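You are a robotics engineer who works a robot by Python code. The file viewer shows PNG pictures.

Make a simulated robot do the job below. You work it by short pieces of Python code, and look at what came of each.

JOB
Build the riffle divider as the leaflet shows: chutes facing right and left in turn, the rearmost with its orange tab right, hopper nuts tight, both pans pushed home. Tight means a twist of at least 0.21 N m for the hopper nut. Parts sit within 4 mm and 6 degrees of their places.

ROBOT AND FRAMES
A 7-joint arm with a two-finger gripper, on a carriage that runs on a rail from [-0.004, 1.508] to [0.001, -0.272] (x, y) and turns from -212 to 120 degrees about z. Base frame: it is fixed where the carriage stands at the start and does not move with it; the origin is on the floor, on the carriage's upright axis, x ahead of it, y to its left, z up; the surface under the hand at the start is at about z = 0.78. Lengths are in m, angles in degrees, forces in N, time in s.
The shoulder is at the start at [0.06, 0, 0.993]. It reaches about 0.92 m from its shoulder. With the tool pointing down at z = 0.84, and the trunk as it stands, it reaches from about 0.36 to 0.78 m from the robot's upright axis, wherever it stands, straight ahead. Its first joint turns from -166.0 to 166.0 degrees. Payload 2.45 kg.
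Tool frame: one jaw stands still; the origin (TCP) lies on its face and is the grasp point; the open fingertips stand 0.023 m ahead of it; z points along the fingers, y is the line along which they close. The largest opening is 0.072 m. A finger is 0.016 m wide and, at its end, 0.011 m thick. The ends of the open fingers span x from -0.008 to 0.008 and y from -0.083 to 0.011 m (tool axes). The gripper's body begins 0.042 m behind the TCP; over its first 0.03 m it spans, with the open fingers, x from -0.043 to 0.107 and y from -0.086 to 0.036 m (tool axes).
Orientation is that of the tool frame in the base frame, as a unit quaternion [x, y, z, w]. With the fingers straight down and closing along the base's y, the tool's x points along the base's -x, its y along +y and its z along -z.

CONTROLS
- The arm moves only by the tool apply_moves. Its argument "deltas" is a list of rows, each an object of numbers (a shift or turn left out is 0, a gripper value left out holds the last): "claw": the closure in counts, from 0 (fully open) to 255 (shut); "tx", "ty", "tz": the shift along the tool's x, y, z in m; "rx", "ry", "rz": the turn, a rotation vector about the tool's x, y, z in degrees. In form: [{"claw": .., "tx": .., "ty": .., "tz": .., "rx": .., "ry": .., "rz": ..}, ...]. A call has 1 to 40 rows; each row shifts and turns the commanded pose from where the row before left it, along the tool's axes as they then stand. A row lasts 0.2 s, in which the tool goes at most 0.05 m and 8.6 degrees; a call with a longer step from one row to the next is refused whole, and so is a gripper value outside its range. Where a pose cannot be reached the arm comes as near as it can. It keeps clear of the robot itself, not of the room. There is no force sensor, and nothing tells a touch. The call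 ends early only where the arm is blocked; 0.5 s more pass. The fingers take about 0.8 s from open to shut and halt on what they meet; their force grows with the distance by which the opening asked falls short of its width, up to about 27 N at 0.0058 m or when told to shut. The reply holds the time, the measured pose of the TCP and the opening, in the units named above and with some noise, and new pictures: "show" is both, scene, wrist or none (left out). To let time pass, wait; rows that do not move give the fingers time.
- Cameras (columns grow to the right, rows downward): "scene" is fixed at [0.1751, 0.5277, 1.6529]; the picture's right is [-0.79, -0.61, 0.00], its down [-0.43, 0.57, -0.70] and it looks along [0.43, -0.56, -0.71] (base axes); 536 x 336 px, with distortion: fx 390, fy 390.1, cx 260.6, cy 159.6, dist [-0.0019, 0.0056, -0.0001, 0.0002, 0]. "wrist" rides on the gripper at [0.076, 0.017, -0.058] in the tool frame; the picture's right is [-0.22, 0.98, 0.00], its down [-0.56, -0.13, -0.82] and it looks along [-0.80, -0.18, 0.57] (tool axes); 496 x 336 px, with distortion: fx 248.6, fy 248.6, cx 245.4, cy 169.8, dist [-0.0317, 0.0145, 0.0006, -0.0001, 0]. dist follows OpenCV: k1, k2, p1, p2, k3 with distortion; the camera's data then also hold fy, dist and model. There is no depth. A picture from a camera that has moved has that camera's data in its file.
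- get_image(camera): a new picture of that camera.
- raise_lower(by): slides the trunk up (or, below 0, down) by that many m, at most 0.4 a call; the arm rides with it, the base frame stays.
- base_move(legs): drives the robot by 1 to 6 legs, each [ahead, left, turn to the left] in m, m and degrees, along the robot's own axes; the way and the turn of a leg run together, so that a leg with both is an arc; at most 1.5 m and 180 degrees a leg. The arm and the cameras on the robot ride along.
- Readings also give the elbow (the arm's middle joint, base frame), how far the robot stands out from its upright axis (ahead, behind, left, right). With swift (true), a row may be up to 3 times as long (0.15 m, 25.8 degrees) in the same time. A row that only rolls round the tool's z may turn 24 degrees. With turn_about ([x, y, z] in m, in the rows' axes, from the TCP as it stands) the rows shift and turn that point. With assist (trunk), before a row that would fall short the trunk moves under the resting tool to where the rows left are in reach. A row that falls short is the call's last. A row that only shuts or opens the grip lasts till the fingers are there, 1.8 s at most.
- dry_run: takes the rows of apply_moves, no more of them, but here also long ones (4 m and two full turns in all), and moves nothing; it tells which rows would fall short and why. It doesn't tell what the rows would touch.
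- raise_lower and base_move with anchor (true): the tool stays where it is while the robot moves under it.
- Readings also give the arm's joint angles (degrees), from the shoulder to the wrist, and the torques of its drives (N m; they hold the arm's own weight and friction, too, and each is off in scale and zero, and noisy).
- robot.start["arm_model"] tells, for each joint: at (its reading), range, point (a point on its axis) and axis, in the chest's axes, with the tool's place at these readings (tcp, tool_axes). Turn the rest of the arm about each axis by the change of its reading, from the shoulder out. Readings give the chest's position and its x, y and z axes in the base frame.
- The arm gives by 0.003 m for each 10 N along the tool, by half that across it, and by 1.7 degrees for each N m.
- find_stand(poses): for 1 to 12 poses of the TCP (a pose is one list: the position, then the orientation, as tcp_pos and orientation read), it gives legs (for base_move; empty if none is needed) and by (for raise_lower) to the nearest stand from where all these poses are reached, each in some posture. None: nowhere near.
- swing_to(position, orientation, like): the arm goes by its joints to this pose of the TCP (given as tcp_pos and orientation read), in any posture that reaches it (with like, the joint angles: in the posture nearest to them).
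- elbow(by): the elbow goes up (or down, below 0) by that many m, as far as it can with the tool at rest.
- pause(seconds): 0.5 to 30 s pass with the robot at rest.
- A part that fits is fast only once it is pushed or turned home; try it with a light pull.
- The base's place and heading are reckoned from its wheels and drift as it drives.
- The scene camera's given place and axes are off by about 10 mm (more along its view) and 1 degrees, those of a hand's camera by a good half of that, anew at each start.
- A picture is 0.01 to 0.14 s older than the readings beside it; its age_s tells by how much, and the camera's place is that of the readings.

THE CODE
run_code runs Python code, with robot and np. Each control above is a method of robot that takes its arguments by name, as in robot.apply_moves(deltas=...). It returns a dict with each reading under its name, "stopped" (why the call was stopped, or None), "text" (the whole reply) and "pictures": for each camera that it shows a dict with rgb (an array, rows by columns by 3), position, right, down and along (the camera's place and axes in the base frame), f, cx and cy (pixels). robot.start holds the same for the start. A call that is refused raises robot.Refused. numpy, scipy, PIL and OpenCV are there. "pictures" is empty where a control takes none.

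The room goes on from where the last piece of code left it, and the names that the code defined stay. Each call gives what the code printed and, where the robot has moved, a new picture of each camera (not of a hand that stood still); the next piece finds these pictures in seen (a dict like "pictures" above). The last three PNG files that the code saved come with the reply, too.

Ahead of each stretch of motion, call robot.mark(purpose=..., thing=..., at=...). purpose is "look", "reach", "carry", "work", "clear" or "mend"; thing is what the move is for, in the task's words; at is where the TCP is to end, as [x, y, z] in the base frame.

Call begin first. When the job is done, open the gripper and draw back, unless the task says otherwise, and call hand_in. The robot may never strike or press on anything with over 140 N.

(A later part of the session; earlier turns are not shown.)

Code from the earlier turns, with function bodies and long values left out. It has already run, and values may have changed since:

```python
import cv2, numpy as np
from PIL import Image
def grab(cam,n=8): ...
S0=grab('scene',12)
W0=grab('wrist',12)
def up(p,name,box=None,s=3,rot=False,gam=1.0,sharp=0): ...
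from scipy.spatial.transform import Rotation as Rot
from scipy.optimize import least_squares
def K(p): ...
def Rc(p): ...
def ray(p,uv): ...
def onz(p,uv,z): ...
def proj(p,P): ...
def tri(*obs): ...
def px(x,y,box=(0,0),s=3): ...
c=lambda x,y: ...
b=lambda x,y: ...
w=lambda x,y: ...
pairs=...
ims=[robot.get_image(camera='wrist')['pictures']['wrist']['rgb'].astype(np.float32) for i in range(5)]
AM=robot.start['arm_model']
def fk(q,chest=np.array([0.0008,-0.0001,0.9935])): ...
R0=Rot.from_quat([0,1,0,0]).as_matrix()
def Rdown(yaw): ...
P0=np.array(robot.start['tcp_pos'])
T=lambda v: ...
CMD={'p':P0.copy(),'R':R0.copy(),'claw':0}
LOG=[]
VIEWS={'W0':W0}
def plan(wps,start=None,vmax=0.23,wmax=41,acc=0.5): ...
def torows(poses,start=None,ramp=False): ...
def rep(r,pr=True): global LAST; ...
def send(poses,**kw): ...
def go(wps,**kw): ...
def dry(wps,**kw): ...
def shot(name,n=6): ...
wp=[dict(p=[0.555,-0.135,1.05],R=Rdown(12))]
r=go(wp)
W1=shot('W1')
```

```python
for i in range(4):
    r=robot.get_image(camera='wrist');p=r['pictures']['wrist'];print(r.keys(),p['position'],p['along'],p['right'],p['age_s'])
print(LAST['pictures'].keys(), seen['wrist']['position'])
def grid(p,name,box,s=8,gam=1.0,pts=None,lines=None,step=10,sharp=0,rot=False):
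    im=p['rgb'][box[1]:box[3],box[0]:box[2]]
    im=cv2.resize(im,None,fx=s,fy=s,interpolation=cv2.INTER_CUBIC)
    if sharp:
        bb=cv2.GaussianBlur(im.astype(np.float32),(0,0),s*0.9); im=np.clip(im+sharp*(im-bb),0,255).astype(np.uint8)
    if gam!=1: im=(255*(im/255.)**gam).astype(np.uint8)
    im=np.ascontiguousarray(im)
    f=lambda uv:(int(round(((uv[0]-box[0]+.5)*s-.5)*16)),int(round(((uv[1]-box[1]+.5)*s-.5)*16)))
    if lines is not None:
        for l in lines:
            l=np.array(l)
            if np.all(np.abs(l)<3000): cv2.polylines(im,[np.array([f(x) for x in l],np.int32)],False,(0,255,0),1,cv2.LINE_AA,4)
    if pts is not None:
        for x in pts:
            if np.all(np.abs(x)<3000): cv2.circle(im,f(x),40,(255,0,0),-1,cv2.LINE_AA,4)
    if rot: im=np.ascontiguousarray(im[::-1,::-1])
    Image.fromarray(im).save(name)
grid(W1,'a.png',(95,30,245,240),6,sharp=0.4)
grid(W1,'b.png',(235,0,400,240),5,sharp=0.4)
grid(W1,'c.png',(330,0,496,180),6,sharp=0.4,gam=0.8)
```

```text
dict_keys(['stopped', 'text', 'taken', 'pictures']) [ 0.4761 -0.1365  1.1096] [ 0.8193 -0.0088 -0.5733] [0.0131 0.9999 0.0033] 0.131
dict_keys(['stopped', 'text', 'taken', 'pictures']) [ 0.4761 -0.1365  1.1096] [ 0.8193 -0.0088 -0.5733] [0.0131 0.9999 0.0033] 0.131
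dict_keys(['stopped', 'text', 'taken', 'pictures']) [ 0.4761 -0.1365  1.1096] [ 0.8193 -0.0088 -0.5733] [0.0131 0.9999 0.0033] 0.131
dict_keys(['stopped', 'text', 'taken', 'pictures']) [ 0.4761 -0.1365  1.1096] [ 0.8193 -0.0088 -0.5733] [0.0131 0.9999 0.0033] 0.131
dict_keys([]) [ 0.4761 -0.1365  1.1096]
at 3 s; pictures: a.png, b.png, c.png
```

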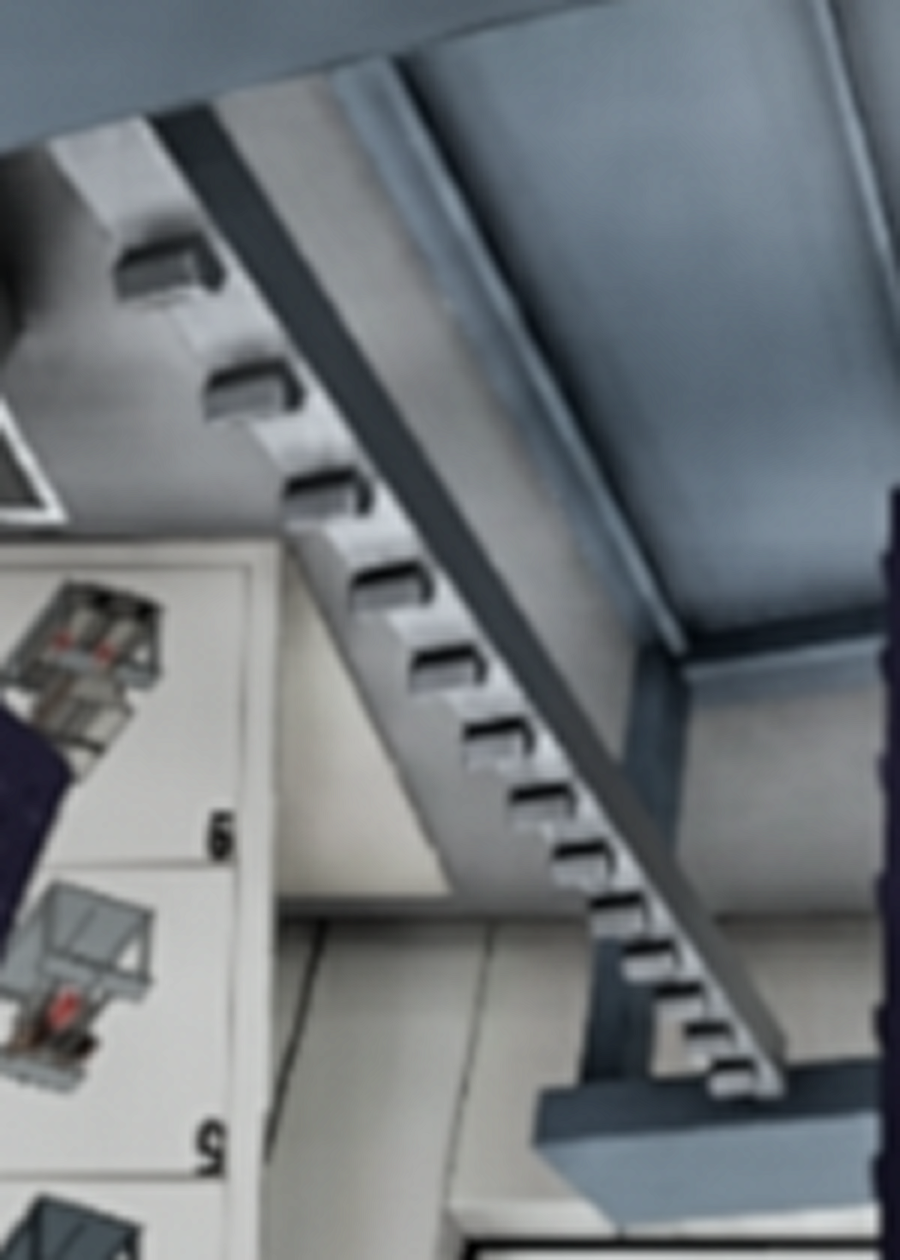

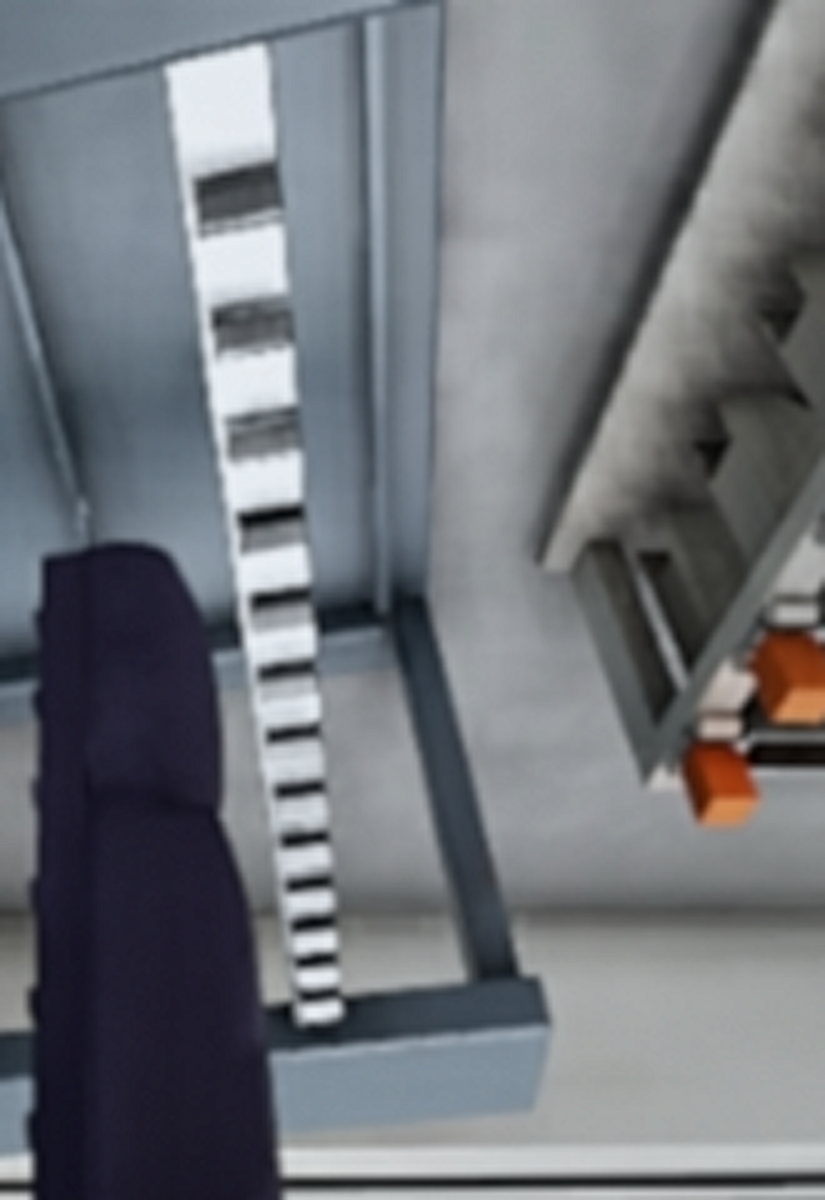

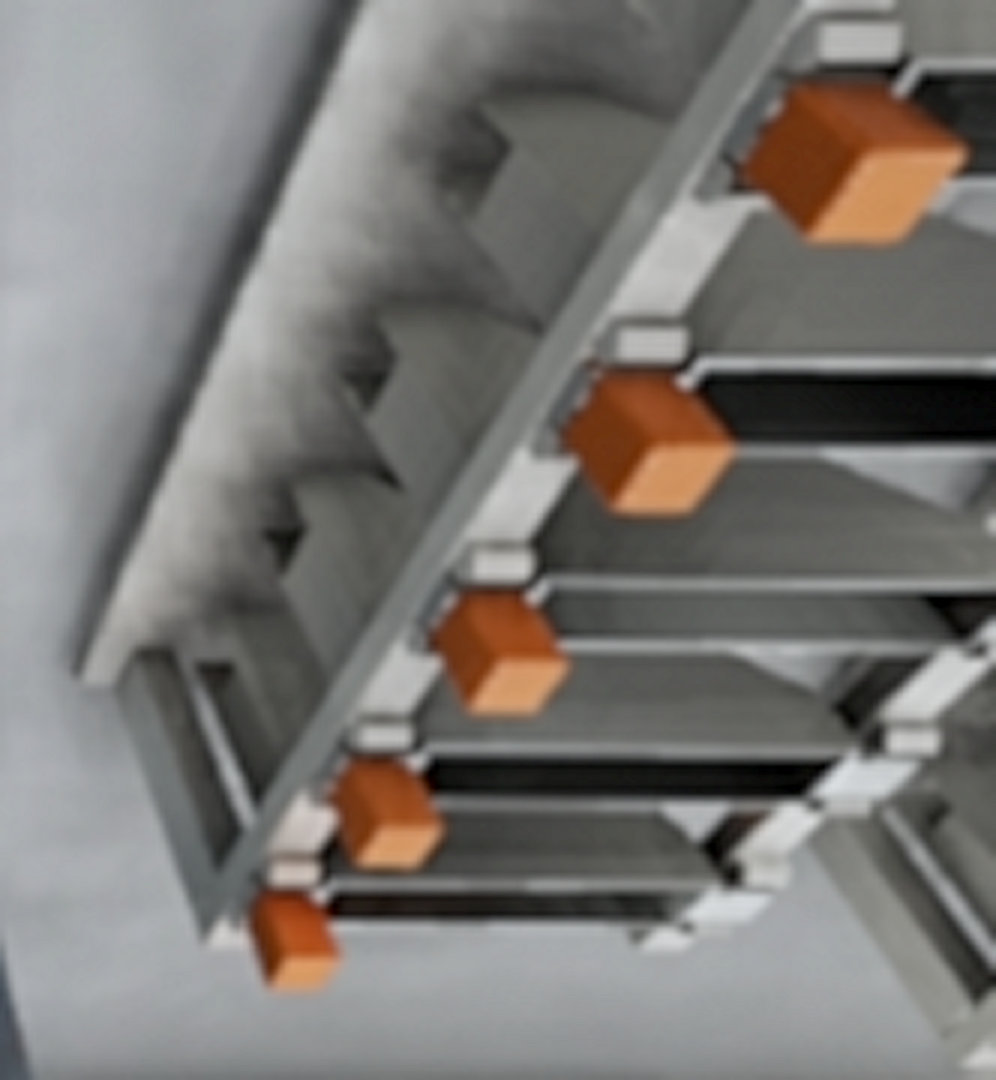

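```python
M_t=np.array([0.076,0.017,-0.058]); M_R=None
_r=np.array([-0.22,0.98,0]);_a=np.array([-0.80,-0.18,0.57])
M_R=Rot.from_matrix(np.array([W0['tR'].T@Rc(W0),W1['tR'].T@Rc(W1)])).mean().as_matrix()
def camfix(p,x,dv=np.zeros(6)):
    """x: mount correction (3 shift in camera axes m, 3 rotvec rad); dv: per view noise (world)"""
    R=Rc(p);q=dict(p)
    R2=Rot.from_rotvec(dv[3:]).as_matrix()@R@Rot.from_rotvec(x[3:6]).as_matrix()
    q['position']=p['position']+R@x[:3]+dv[:3];q['right'],q['down'],q['along']=R2.T
    return q
a1=lambda x,y:px(x,y,(95,30),6);b1=lambda x,y:px(x,y,(235,0),5);c1=lambda x,y:px(x,y,(330,0),6)
obs={k:{'S0':v[0],'W0':v[1]} for k,v in pairs.items()}
obs['rear beam FL']['W1']=b1(550,1022);obs['rear beam RL']['W1']=b1(533,1107);obs['rear beam FR']['W1']=a1(533,1143);obs['rear beam RR']['W1']=a1(622,1228);obs['front beam RR top']['W1']=px(81,215)
rw=lambda x,y:px(671-x,1154-y,(400,0),7)
for i,(u,v) in enumerate([(rw(337,122),c1(307,970)),(rw(268,217),c1(402,846)),(rw(191,321),c1(517,687)),(rw(97,446),c1(671,478))]):
    obs['tabtop%d'%(i+1)]={'W0':u,'W1':v}
obs['rack corner']={'W0':rw(573,324),'W1':c1(80,683)}
VIEWS['S0']=S0
names=list(obs)
X0=np.array([tri(*[(VIEWS[v],uv) for v,uv in obs[k].items()])[0] for k in names])
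def res(x):
    cams={'S0':camfix(S0,x[:6]),'W0':camfix(W0,x[6:12]),'W1':camfix(W1,x[6:12])};X=x[12:].reshape(-1,3)
    r=[x[:3]/0.008,x[3:6]/0.012,x[6:9]/0.004,x[9:12]/0.007]
    for k,P in zip(names,X):
        for v,uv in obs[k].items(): r.append((proj(cams[v],P)[0]-uv)/0.5)
    return np.concatenate(r)
s=least_squares(res,np.r_[np.zeros(12),X0.ravel()],loss='soft_l1')
print(s.x[:12],np.sqrt(np.mean(s.fun[12:]**2))*.5)
for k,P in zip(names,s.x[12:].reshape(-1,3)):print(k,P)
XS=s.x[:6].copy();XW=s.x[6:12].copy()
C1=camfix(W1,XW)
for nm,uv in [('t1',a1(170,283)),('t2',a1(252,402)),('t3',a1(325,507)),('t12',a1(708,1047)),('t13',a1(732,1087)),('L1',b1(241,226)),('L13',b1(321,1020)),('railR in',a1(140,120)),('railR out',a1(48,143)),('railL in',b1(165,67)),('railL out',b1(268,42))]:
    print(nm,onz(C1,uv,0.955),onz(C1,uv,0.950))
```

```text
[ 0.001  -0.0008 -0.0133  0.0107 -0.0038  0.0066  0.0005 -0.0006  0.0016 -0.0028 -0.0049  0.0005] 0.37281547339592025
front stud top [ 0.5097 -0.1793  0.9907]
front stud base [ 0.509  -0.1783  0.9639]
rear stud base [ 0.82   -0.1143  0.9705]
front beam FL top [ 0.4738 -0.0758  0.9651]
front beam FR top [ 0.5187 -0.2878  0.9644]
front beam RR top [ 0.5669 -0.2776  0.9668]
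front beam RL [ 0.5247 -0.0644  0.9661]
rear beam RL [ 0.8089 -0.0051  0.9675]
rear beam RR [ 0.848  -0.2162  0.9696]
rear beam FR [ 0.8022 -0.2288  0.9666]
rear beam FL [ 0.7602 -0.0162  0.9657]
hopper hole [ 0.4263 -0.3948  0.7875]
hopper FL [ 0.4675 -0.3212  0.8551]
hopper FR [ 0.4633 -0.4712  0.8521]
pan1 FL [ 0.4455 -0.5128  0.8556]
pan1 FR [ 0.4503 -0.5951  0.8542]
pan2 FL [ 0.4487 -0.6888  0.8416]
pan2 FR [ 0.4487 -0.7639  0.8446]
tab1 [0.741  0.0369 0.9079]
tab2 [0.6999 0.0382 0.9075]
tab3 [0.6584 0.0392 0.9071]
tab4 [0.6164 0.0404 0.907 ]
tabtop1 [0.7429 0.0395 0.9118]
tabtop2 [0.7049 0.0436 0.9087]
tabtop3 [0.6579 0.0398 0.9134]
tabtop4 [0.6168 0.0418 0.9121]
rack corner [0.7644 0.0212 0.7964]
t1 [ 0.5805 -0.2241  0.955 ] [ 0.5839 -0.227   0.95  ]
t2 [ 0.5979 -0.2209  0.955 ] [ 0.6019 -0.2237  0.95  ]
t3 [ 0.6158 -0.2175  0.955 ] [ 0.6203 -0.2202  0.95  ]
t12 [ 0.7772 -0.1853  0.955 ] [ 0.787  -0.1869  0.95  ]
t13 [ 0.7979 -0.1823  0.955 ] [ 0.8084 -0.1838  0.95  ]
L1 [ 0.5599 -0.1138  0.955 ] [ 0.5626 -0.1131  0.95  ]
L13 [ 0.7781 -0.0693  0.955 ] [ 0.7879 -0.0671  0.95  ]
railR in [ 0.5607 -0.2191  0.955 ] [ 0.5634 -0.2218  0.95  ]
railR out [ 0.563  -0.2302  0.955 ] [ 0.5658 -0.2333  0.95  ]
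railL in [ 0.5411 -0.1244  0.955 ] [ 0.5432 -0.124   0.95  ]
railL out [ 0.5387 -0.113   0.955 ] [ 0.5407 -0.1122  0.95  ]
at 3 s; pictures: none, as the robot has not moved
```

```python
CS=camfix(S0,XS)
def orange(im):
    f=im.astype(np.float32); return (f[...,0]-f[...,2])/(f.sum(2)+60)*((f[...,0]>1.35*f[...,1]))
m=orange(S0['rgb'])>0.22
n,lab,st,ce=cv2.connectedComponentsWithStats(m.astype(np.uint8))
TB=[]
for i in range(1,n):
    if 15<st[i,4]<150 and ce[i][1]>150:
        P=onz(CS,ce[i],0.905);TB.append(P)
TB=np.array(sorted(TB,key=lambda P:(P[1]>0.15,-P[0])));print(TB)
def Rg(yaw,tilt=0):
    # tilt>0: camera side dips (for yaw 0 the wrist leans toward the robot)
    return Rdown(yaw)@Rot.from_euler('y',-tilt,degrees=True).as_matrix()
print(Rg(0,18))
def quat(R): return Rot.from_matrix(R).as_quat().tolist()
poses=[[0.77,-0.18,1.08]+quat(Rg(12,18)),[0.782,-0.172,0.98]+quat(Rg(12,18)),[0.735,0.25,1.03]+quat(Rg(0,18)),[0.74,-0.08,1.08]+quat(Rg(-168,-8))]
print(robot.find_stand(poses=poses)['text'])
up(seen['scene'],'a.png',(270,10,400,150),8,sharp=0.4)
```

```text
[[0.74   0.0368 0.905 ]
 [0.6992 0.0389 0.905 ]
 [0.658  0.0401 0.905 ]
 [0.6164 0.0409 0.905 ]
 [0.5749 0.0426 0.905 ]
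 [0.5339 0.0437 0.905 ]
 [0.4919 0.0448 0.905 ]
 [0.7954 0.2621 0.905 ]
 [0.7538 0.256  0.905 ]
 [0.7132 0.2502 0.905 ]
 [0.6723 0.244  0.905 ]
 [0.6317 0.2378 0.905 ]
 [0.5911 0.231  0.905 ]
 [0.5508 0.2254 0.905 ]]
[[-0.9511  0.      0.309 ]
 [ 0.      1.      0.    ]
 [-0.309   0.     -0.9511]]
legs: None
by: None
at 3 s; pictures: scene, wrist, a.png
```

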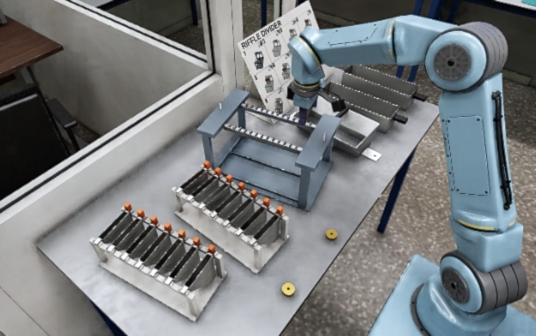

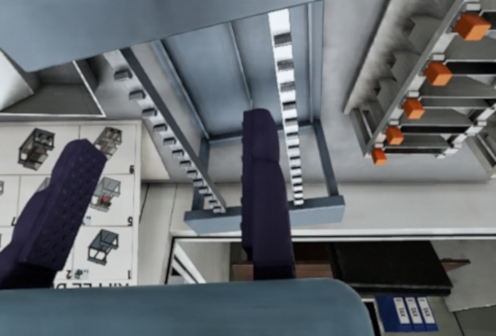

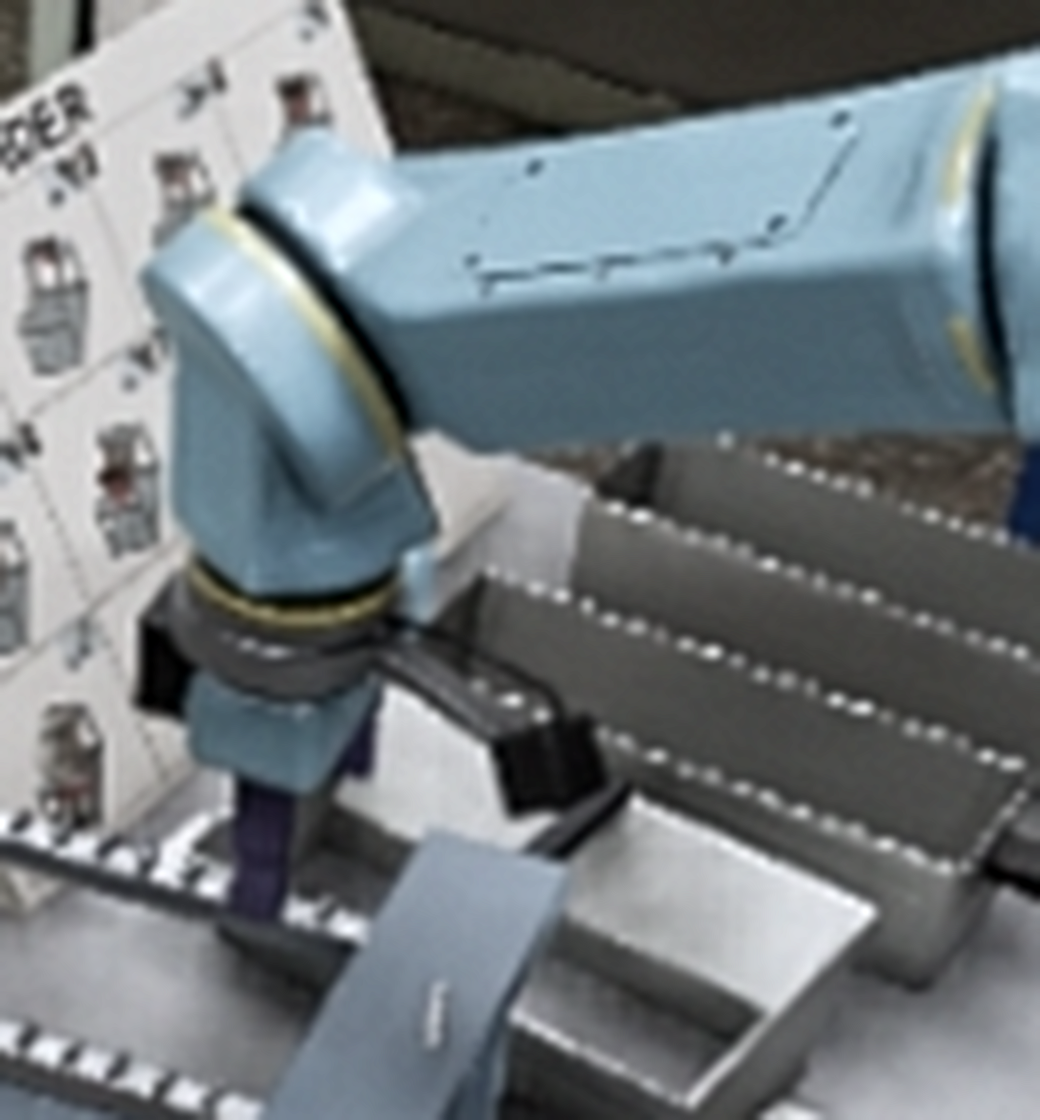

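```python
def claw(w): return int(round(255*(1-w/0.072)))
robot.mark(purpose='reach',thing='first chute',at=[0.63,0.09,1.02])
r=robot.raise_lower(by=0.09,anchor=True);rep(r);print(r['chest position'],r['trunk travel left (down, up)'])
# the commanded pose after an anchored move: check with the next move
wp=[dict(p=[0.63,0.09,1.02],R=Rg(9,5),claw=claw(0.03))]
dry(wp)
r=go(wp);print(r['chest position'])
W2=shot('W2');up(W2,'a.png',s=3)
```

```text
t 4.4 tcp [ 0.5533 -0.1371  1.0496] err mm [-1.7 -2.1 -0.4] rot err [ 0.25 -0.2  -0.07] grip 0.0718 stopped None
   q [34.0, 32.9, 26.4, 99.5, -33.9, 60.6, -28.3] tau [-0.27, -22.8, 2.29, -6.51, -0.01, 0.03, -0.08]
[-0.0, 0.0003, 1.0812] [-0.566, 0.024]
8 rows; every row is in reach
t 6.5 tcp [0.63   0.0876 1.0226] err mm [ 0.  -2.4  2.6] rot err [0.04 0.17 0.19] grip 0.0295 stopped None
   q [6.8, 40.9, 24.3, 90.1, -36.3, 56.7, 0.8] tau [0.0, -25.17, 2.44, -6.34, 0.01, -0.19, -0.08]
[0.0005, 0.0001, 1.0844]
at 6 s; pictures: scene, wrist, a.png
```

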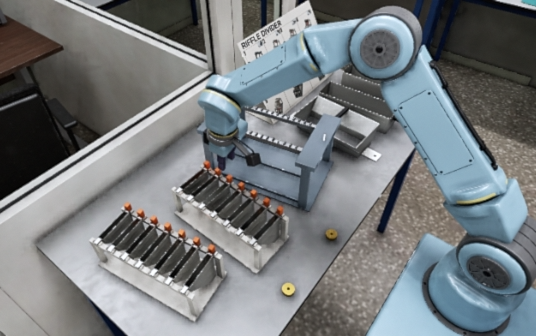

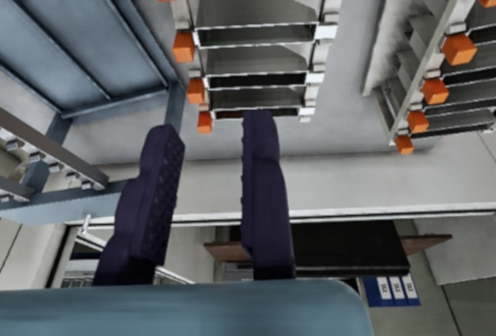

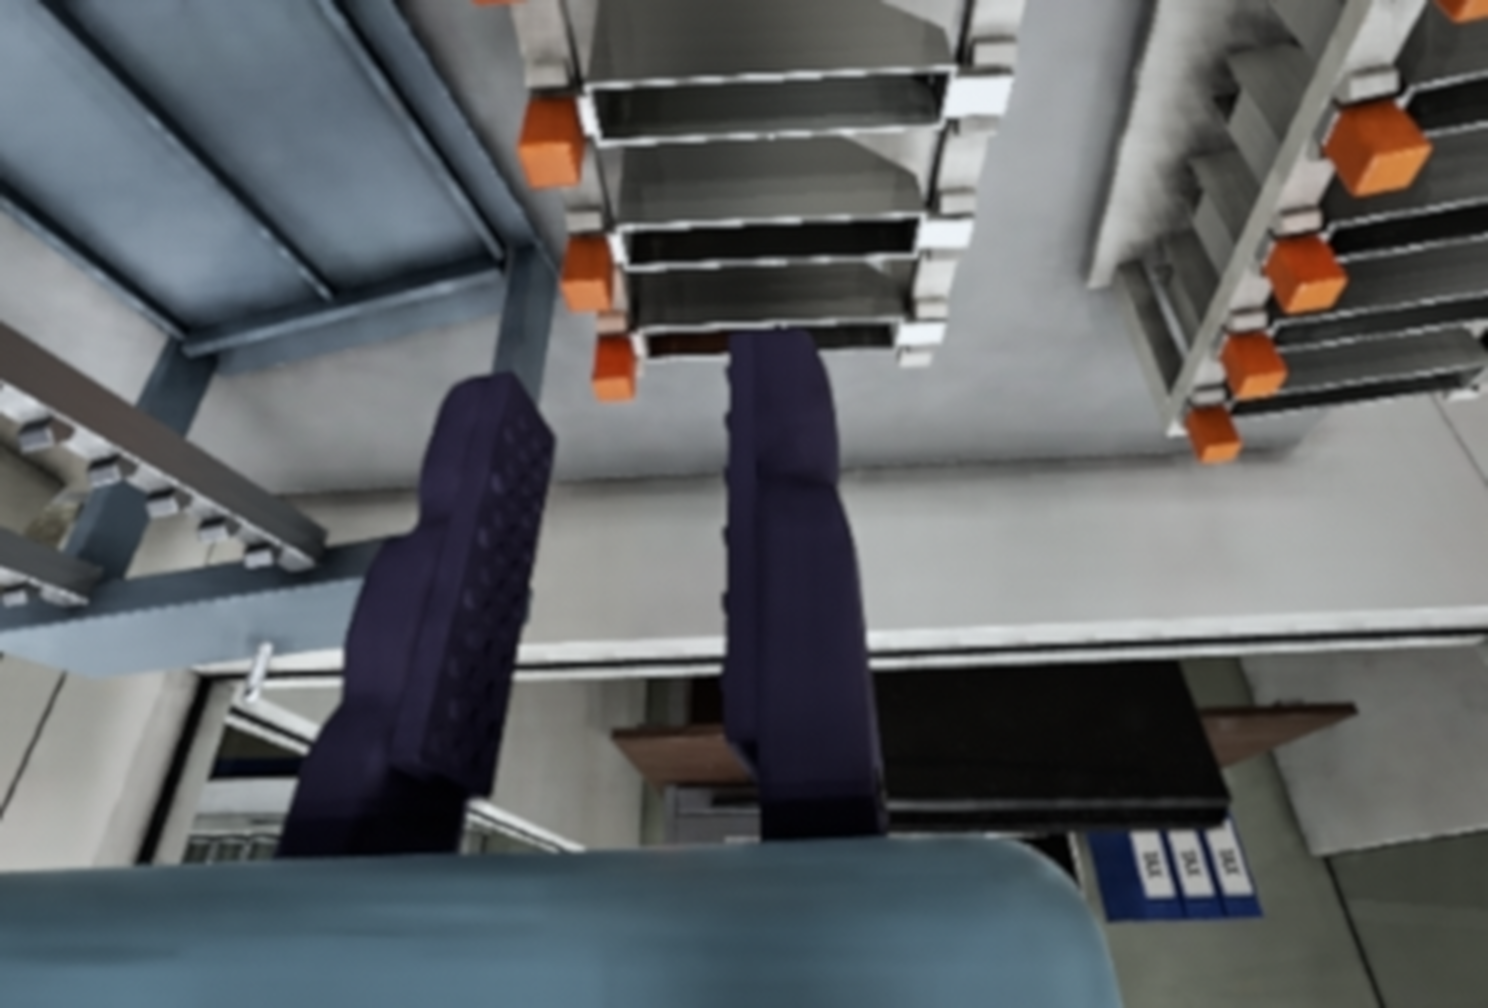

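```python
grid(W2,'a.png',(160,0,350,140),8,sharp=0.4,gam=0.85)
grid(W2,'b.png',(0,100,140,245),8,sharp=0.4,gam=0.85)
grid(W2,'c.png',(355,0,496,160),8,sharp=0.4,gam=0.85)
print((W2['position']-W2['tp'])@W2['tR'], Rot.from_matrix(M_R.T@W2['tR'].T@Rc(W2)).as_rotvec(degrees=True))
for l in LOG: print(np.array(l['tcp_pos'])-fk(l['joint angles'],np.array(l['chest position']))[0])
```

```text
[ 0.0762  0.016  -0.0578] [-0.1422  0.0787  0.0251]
[-0.0009  0.0008 -0.001 ]
[-0.0001 -0.0007 -0.0004]
[0.0003 0.0007 0.0001]
at 6 s; pictures: a.png, b.png, c.png
```

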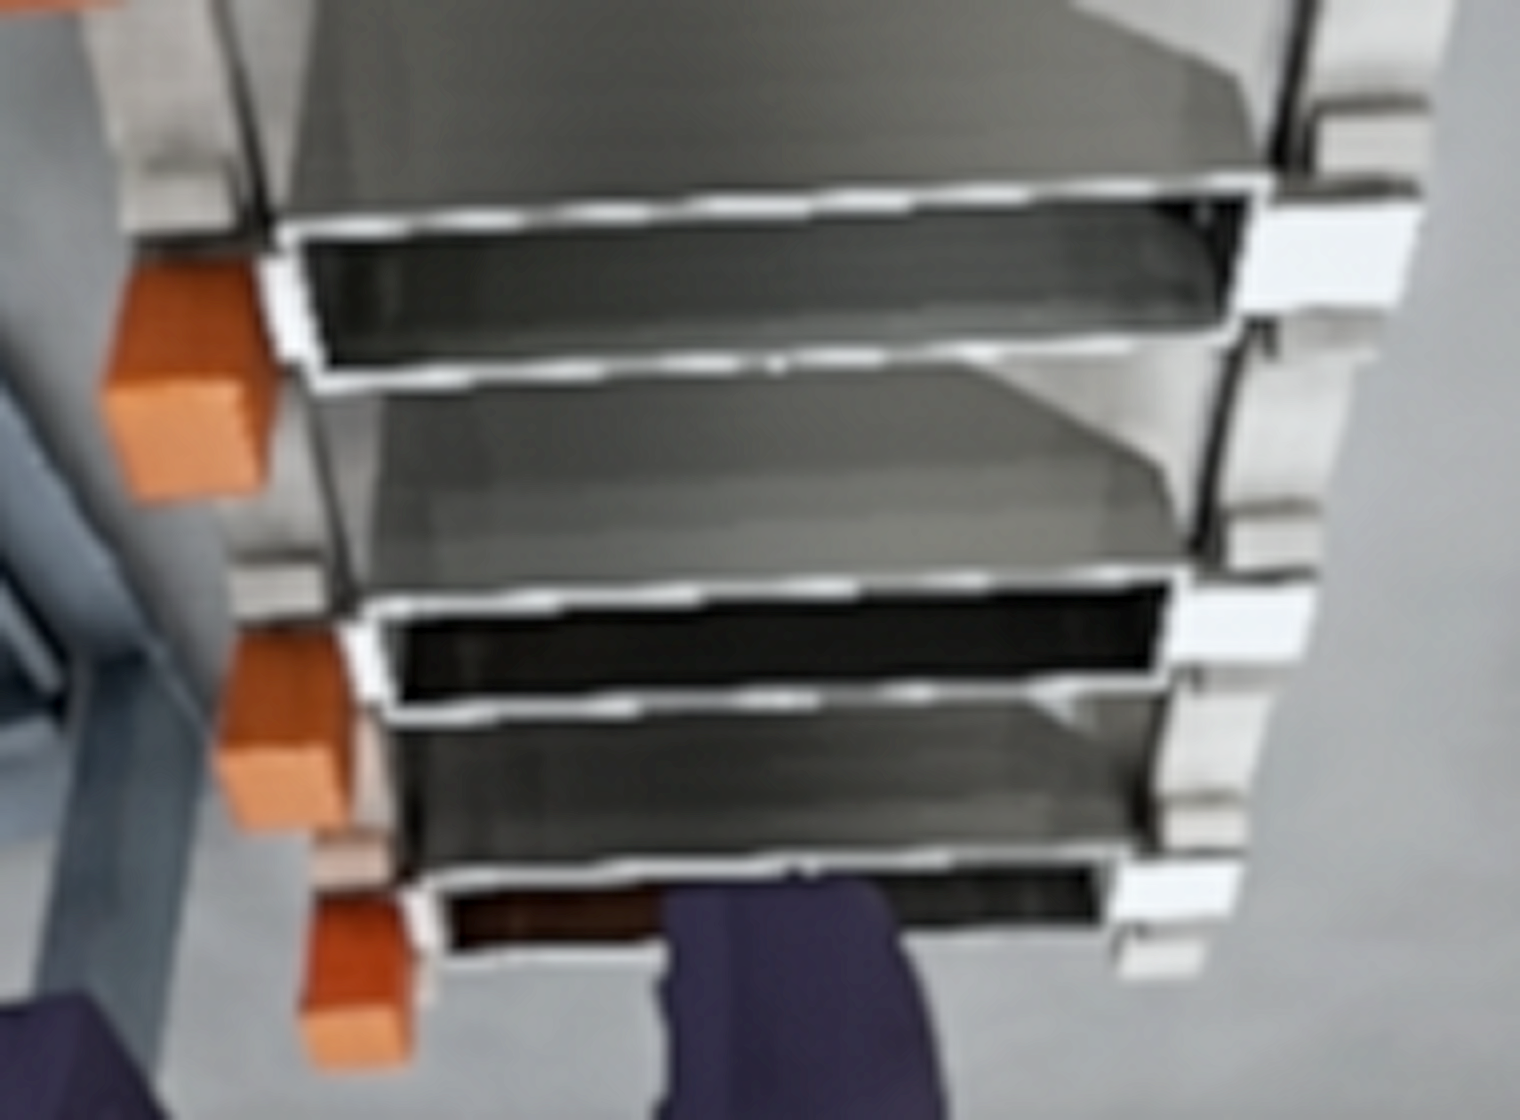

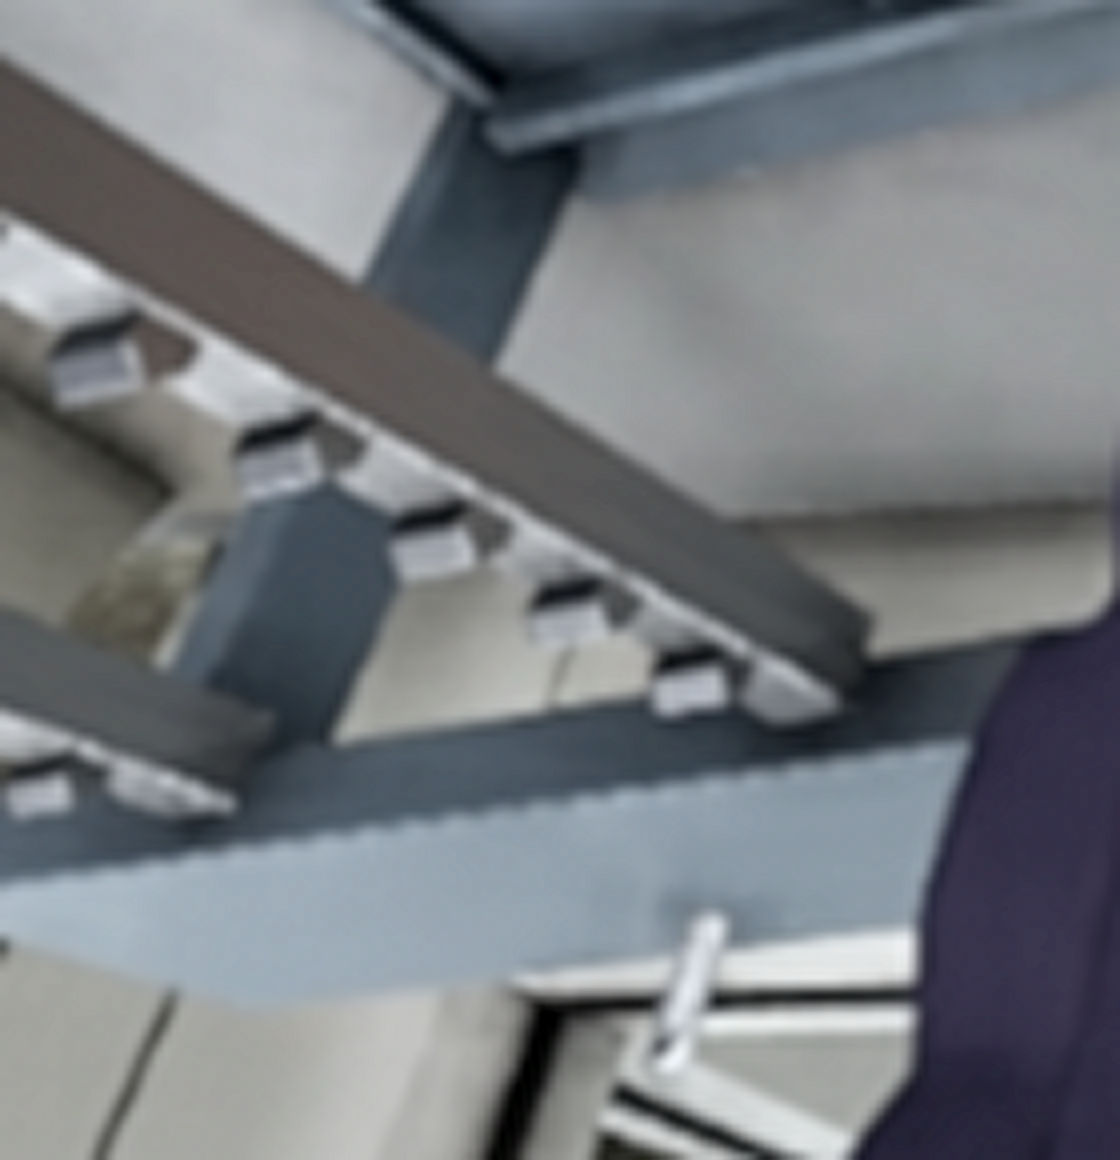

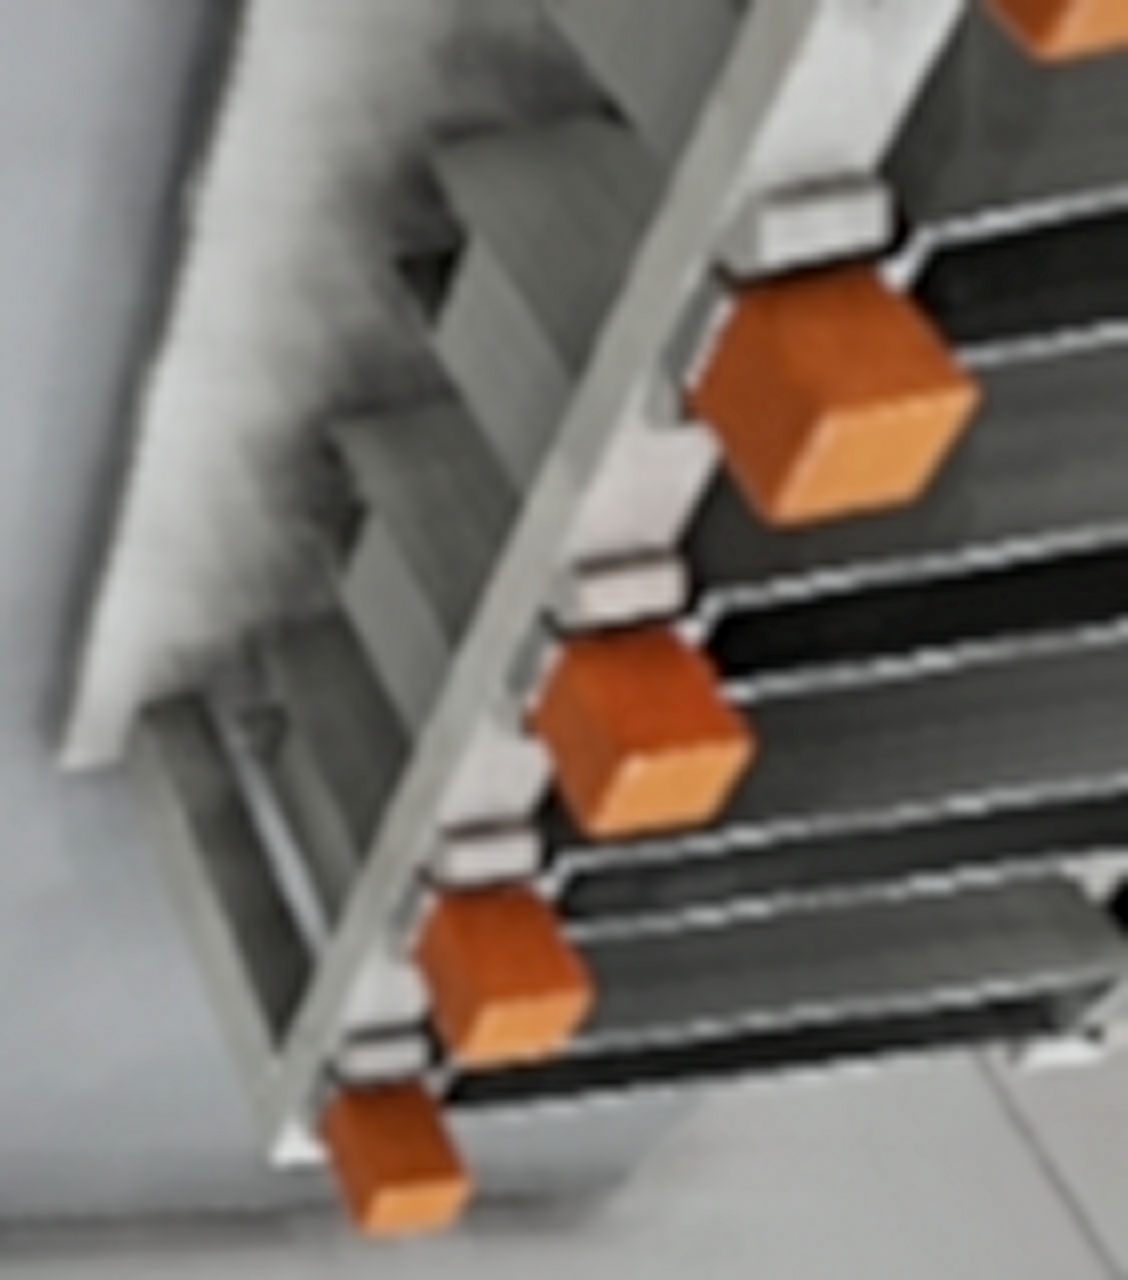

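```python
from scipy.ndimage import map_coordinates, gaussian_filter
PAR={};SIG={}
def par(**kw):
    for k,(v,s) in kw.items(): PAR[k]=v;SIG[k]=s;PRI[k]=v
PRI={}
par(fx=(.6635,.01),fy=(-.1468,.01),fa=(np.radians(11.5),.03),zb=(.966,.01),tb=(.013,.005),a=(.120,.005),b=(.171,.005),h=(.108,.005),
    r1=(.046,.005),r2=(.058,.005),zr=(.957,.005),tr=(.014,.005),pit=(.0171,.001),tt=(.004,.002),tg=(.002,.002),th=(.004,.002),thp=(.0065,.002),
    pu1=(.145,.01),pu2=(.165,.01),pv1=(.085,.01),pv2=(.103,.01),zp=(.792,.01),bu=(.17,.01),bv=(.108,.01),zt=(.784,.01),su=(.158,.005),sh=(.027,.005),
    k1x=(.6164,.01),k1y=(.041,.01),k1a=(np.radians(-1.8),.03),k2x=(.6723,.01),k2y=(.244,.01),k2a=(np.radians(8.6),.03),kp=(.0413,.002),
    ztab=(.913,.01),tabh=(.018,.005),tabu=(.012,.003),tabv=(.012,.003),cw=(.016,.003),c1=(.009,.005),c2=(.096,.005),lug=(.111,.005),lugw=(.012,.003))
for i in range(6):
    par(**{'S%d'%i:(0,.008 if i<3 else .012),'W%d'%i:(0,.004 if i<3 else .007)})
    PAR['S%d'%i]=XS[i];PAR['W%d'%i]=XW[i]
BOXE=[(0,1),(2,3),(4,5),(6,7),(0,2),(1,3),(4,6),(5,7),(0,4),(1,5),(2,6),(3,7)] # idx = 4*ix+2*iy+iz
TOPE=[(1,3),(5,7),(1,5),(3,7)];VERT=BOXE[:4]
def Rz(a): return np.array([[np.cos(a),-np.sin(a),0],[np.sin(a),np.cos(a),0],[0,0,1.]])
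_c=np.array([[i,j,k] for i in (0,1) for j in (0,1) for k in (0,1)],float)
class Mod:
    def __init__(s): s.V=[];s.E=[];s.B=[];s.tag=[];s.n=0
    def box(s,R,t,u,v,z,edges=BOXE,tag='',solid=True):
        lo=np.array([min(u),min(v),min(z)]);hi=np.array([max(u),max(v),max(z)])
        s.V.append((lo+_c*(hi-lo))@R.T+t)
        for e in edges: s.E.append((s.n+e[0],s.n+e[1]));s.tag.append(tag)
        s.n+=8
        if solid:s.B.append((R,t,lo,hi))
    def poly(s,R,t,pts,edges,tag=''):
        s.V.append(np.array(pts,float)@R.T+t)
        for e in edges: s.E.append((s.n+e[0],s.n+e[1]));s.tag.append(tag)
        s.n+=len(pts)
    def verts(s): return np.vstack(s.V)
def frame_T(P): return Rz(P['fa']),np.array([P['fx'],P['fy'],0])
def add_frame(m,P,teeth=True):
    R,t=frame_T(P)
    for su in (1,-1):
        m.box(R,t,(su*P['a'],su*P['b']),(-P['h'],P['h']),(P['zb']-P['tb'],P['zb']),tag='beam')
        m.box(R,t,(su*P['su']-.002,su*P['su']+.002),(-.002,.002),(P['zb'],P['zb']+P['sh']),edges=[],tag='stud')
        m.box(R,t,(-P['a'],P['a']),(su*P['r1'],su*P['r2']),(P['zr']-P['tr'],P['zr']),edges=BOXE[8:],tag='rail')
        for sv in (1,-1): m.box(R,t,(su*P['pu1'],su*P['pu2']),(sv*P['pv1'],sv*P['pv2']),(P['zp'],P['zb']-P['tb']),edges=VERT,tag='post')
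        if teeth:
          for k in range(13):
            u=(k-6)*P['pit'];v=(su*(P['r1']+P['tg']),su*P['r2'])
            m.box(R,t,(u-P['tt']/2,u+P['tt']/2),v,(P['zr'],P['zr']+P['th']),edges=[(0,2),(4,6)],tag='tooth')
            m.poly(R,t,[(u,v[0],P['zr']+P['thp']),(u,v[1],P['zr']+P['thp'])],[(0,1)],tag='ridge')
    m.box(R,t,(-P['bu'],P['bu']),(-P['bv'],P['bv']),(P['zt'],P['zp']),edges=[(1,3),(1,5),(3,7)],tag='plate')
# chute frame: origin at the centre of the tab's top; v points along the chute to its far lug
def add_chute(m,P,R,t,tag='c',rim=True):
    z=-P['tabh']
    m.box(R,t,(-P['tabu']/2,P['tabu']/2),(-P['tabv']/2,P['tabv']/2),(z,0),edges=TOPE+VERT,tag=tag+'tab')
    m.box(R,t,(-P['cw']/2,P['cw']/2),(P['c1'],P['c2']),(z-0.02,z),edges=[],tag=tag+'body')
    m.box(R,t,(-P['cw']/2,P['cw']/2),(P['c1'],P['c1']+.03),(z-0.09,z),edges=[],tag=tag+'body')
    m.box(R,t,(-P['lugw']/2,P['lugw']/2),(P['c2'],P['lug']),(z-0.003,z),edges=[(1,3),(5,7),(3,7)] if rim else [],tag=tag+'lug')
    if rim:
        w=P['cw']/2-0.0005
        m.poly(R,t,[(-w,P['c1']+.002,z),(-w,P['c2']-.002,z),(w,P['c1']+.002,z),(w,P['c2']-.002,z)],[(0,1),(2,3)],tag=tag+'rim')
def rack_chute(P,k,i):
    R=Rz(P['k%da'%k]);return R,np.array([P['k%dx'%k],P['k%dy'%k],P['ztab']])+R@np.array([(4-i)*P['kp'],0,0])
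def model0(P,view=None):
    m=Mod();add_frame(m,P)
    for k in (1,2):
        for i in range(1,8): add_chute(m,P,*rack_chute(P,k,i))
    return m
def getcam(P,name):
    p=VIEWS[name];pre='S' if name.startswith('S') else 'W'
    dv=np.array([P.get('%s_%d'%(name,i),0.) for i in range(6)])
    return camfix(p,np.array([P[pre+str(i)] for i in range(6)]),dv)
def gmask(p):
    f=cv2.GaussianBlur(p['rgb'].astype(np.float32),(0,0),1)
    m=((f[...,2]>f[...,1]*1.25)&(f[...,0]>f[...,1]*1.05)&(f[...,2]<110)).astype(np.uint8)
    m=cv2.morphologyEx(m,cv2.MORPH_OPEN,np.ones((3,3),np.uint8))
    cv2.fillPoly(m,[np.array([(0,286),(345,274),(375,310),(378,336),(0,336)])],1)
    cv2.fillPoly(m,[np.array([(243,110),(268,108),(281,150),(297,280),(242,280)])],1)
    return cv2.dilate(m,np.ones((7,7),np.uint8))>0
def visible(m,C,X):
    vis=np.ones(len(X),bool);D=C-X;L=np.linalg.norm(D,axis=1);D=D/L[:,None]
    for R,t,lo,hi in m.B:
        o=(X-t)@R;d=D@R;d[np.abs(d)<1e-9]=1e-9
        t1=(lo+5e-5-o)/d;t2=(hi-5e-5-o)/d
        tn=np.minimum(t1,t2).max(1);tf=np.maximum(t1,t2).min(1)
        vis&=~((tn<tf)&(tf>0)&(tn<L))
    return vis
def samples(m,cam,name,step=3):
    V=m.verts();E=np.array(m.E);H,Wd=cam['rgb'].shape[:2]
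    ei=[];tt=[]
    dep=(V-cam['position'])@cam['along'];uv=proj(cam,V)
    for j,(i0,i1) in enumerate(E):
        if max(dep[i0],dep[i1])<0.02: continue
        L=np.linalg.norm(V[i0]-V[i1])*cam['f']/max(0.06,0.5*(dep[i0]+dep[i1]))
        if min(dep[i0],dep[i1])>0.05 and np.abs(uv[[i0,i1]]).max()<900: L=np.linalg.norm(uv[i0]-uv[i1])
        if L<3.5: continue
        n=int(min(60,max(1,(L-3)//step)));e=min(.45,2.0/L)
        ts=np.linspace(e,1-e,n) if n>1 else [.5]
        ei+=[j]*len(ts);tt+=list(ts)
    ei=np.array(ei);tt=np.array(tt)[:,None];X=V[E[ei,0]]*(1-tt)+V[E[ei,1]]*tt
    c=(X-cam['position'])@Rc(cam);u=proj(cam,X)
    ok=(c[:,2]>0.03)&(np.abs(c[:,0]/c[:,2])<1.2)&(np.abs(c[:,1]/c[:,2])<0.9)&(u[:,0]>2)&(u[:,0]<Wd-3)&(u[:,1]>2)&(u[:,1]<H-3)
    ei,tt,X,u=ei[ok],tt[ok],X[ok],u[ok]
    ok=visible(m,cam['position'],X)
    v=VIEWS[name]
    if 'mask' not in v: v['mask']=gmask(v) if not name.startswith('S') else np.zeros((H,Wd),bool)
    ok&=~v['mask'][u[:,1].round().astype(int),u[:,0].round().astype(int)]
    ei,tt,X,u=ei[ok],tt[ok],X[ok],u[ok]
    d=V[E[ei,1]]-V[E[ei,0]];d/=np.linalg.norm(d,axis=1)[:,None];tg=proj(cam,X+1e-4*d)-u;tg/=np.linalg.norm(tg,axis=1)[:,None]
    return ei,tt,u,np.c_[-tg[:,1],tg[:,0]]
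def search(name,m,ei,u,nr,rad):
    v=VIEWS[name]
    if 'lin' not in v: v['lin']=v['rgb'].astype(np.float32)
    ss=np.arange(-rad-1.5,rad+1.51,0.25);tg=np.c_[nr[:,1],-nr[:,0]]
    prof=0
    for k in (-1,0,1):
        q=u[:,None,:]+ss[None,:,None]*nr[:,None,:]+k*tg[:,None,:]
        prof=prof+np.stack([map_coordinates(v['lin'][...,c],[q[...,1],q[...,0]],order=1,mode='nearest') for c in range(3)],-1)/3
    prof=gaussian_filter(prof,(0,1.5,0),mode='nearest')
    g=np.linalg.norm(np.gradient(prof,0.25,axis=1),axis=2)/np.sqrt(3)
    isrim=np.array([m.tag[j].endswith('rim') for j in ei])
    if isrim.any():
        l=gaussian_filter(prof[isrim].mean(2),(0,1.5),mode='nearest');g[isrim]=np.maximum(0,-np.gradient(np.gradient(l,.25,axis=1),.25,axis=1))
    pk=np.zeros_like(g,bool);pk[:,1:-1]=(g[:,1:-1]>g[:,:-2])&(g[:,1:-1]>=g[:,2:]);pk[:,np.abs(ss)>rad]=False
    sc=np.where(pk,np.sqrt(g)*np.exp(-0.5*(ss/(0.8*rad))**2),0);j=sc.argmax(1);i=np.arange(len(j));j=np.clip(j,1,len(ss)-2)
    y0,y1,y2=g[i,j-1],g[i,j],g[i,j+1];off=ss[j]+0.25*0.5*(y0-y2)/np.minimum(y0-2*y1+y2,-1e-6)
    ok=(sc.max(1)>0)&(y1>3.5)
    return off,ok,np.minimum(1,y1/12)
def fit(model,names,free,rads=(3,2,1.5),sig=0.6,pr=True,extra=None,wt=None,P=None):
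    P=PAR if P is None else P
    for rad in rads:
        D=[]
        for nm in names:
            m=model(P,nm);cam=getcam(P,nm);ei,tt,u,nr=samples(m,cam,nm);off,ok,w_=search(nm,m,ei,u,nr,rad)
            if wt: w_=w_*np.array([wt(nm,m.tag[j]) for j in ei]);ok&=w_>0
            E=np.array(m.E);D.append((nm,E[ei[ok]],tt[ok],(u+off[:,None]*nr)[ok],nr[ok],w_[ok],[m.tag[j] for j in ei[ok]]))
        def rv(Q,d,V=None):
            nm,E,tt,tu,nr,w_,_=d
            if V is None: V=model(Q,nm).verts()
            return ((proj(getcam(Q,nm),V[E[:,0]]*(1-tt)+V[E[:,1]]*tt)-tu)*nr).sum(1)
        camk=lambda k:(k[0] in 'SW' and k[1:].isdigit()) or (k.rsplit('_',1)[0] in VIEWS)
        for it in range(2):
            A=np.diag([1/SIG[k]**2 for k in free]);g=np.array([(PRI[k]-P[k])/SIG[k]**2 for k in free]);out=[]
            for d in D:
                if len(d[2])==0: continue
                V=model(P,d[0]).verts();r=rv(P,d,V)
                if it==0:
                    J=np.zeros((len(r),len(free)))
                    for j,k in enumerate(free):
                        if camk(k) and '_' in k and k.rsplit('_',1)[0]!=d[0]: continue
                        Q=dict(P);Q[k]+=1e-5;J[:,j]=(rv(Q,d,V if camk(k) else None)-r)/1e-5
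                    JJ[d[0]]=J
                J=JJ[d[0]];w_=d[5]/(1+(r/(0.35*rad))**2)/sig**2/3
                A+=J.T@(J*w_[:,None]);g-=J.T@(w_*r);out.append((d[0],len(r),round(float(np.median(np.abs(r))),2)))
            if extra:
                e=extra(P);Je=np.array([(extra({**P,k:P[k]+1e-5})-e)/1e-5 for k in free]).T;A+=Je.T@Je;g-=Je.T@e
            dx=np.linalg.solve(A,g)
            for k,x in zip(free,dx):P[k]+=x
    global FITD,FITSD
    FITD=[(d,rv(P,d)) for d in D if len(d[2])];FITSD=dict(zip(free,np.sqrt(np.diag(np.linalg.inv(A)))))
    if pr: print(out)
JJ={}
def show(keys): print('  '.join('%s=%.2f(%.2f)'%(k,PAR[k]*1e3,FITSD.get(k,0)*1e3) for k in keys))
def overlay(model,name,fn,box=None,s=3,gam=0.85,P=None):
    P=P or PAR;m=model(P,name);cam=getcam(P,name);ei,tt,u,nr=samples(m,cam,name,step=1.5)
    H,Wd=cam['rgb'].shape[:2];tg=np.c_[nr[:,1],-nr[:,0]]
    grid(cam,fn,box or (0,0,Wd,H),s,gam=gam,lines=[[a-0.6*t,a+0.6*t] for a,t in zip(u,tg)])
def addview(nm,st=0.0004,sr=0.0015):
    for i in range(6): par(**{'%s_%d'%(nm,i):(0,st if i<3 else sr)})
    return ['%s_%d'%(nm,i) for i in range(6)]
for nm in ('W0','W1','W2'): addview(nm)
overlay(model0,'W1','a.png');overlay(model0,'W2','b.png');overlay(model0,'W0','c.png')
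```

```text
at 6 s; pictures: a.png, b.png, c.png
```

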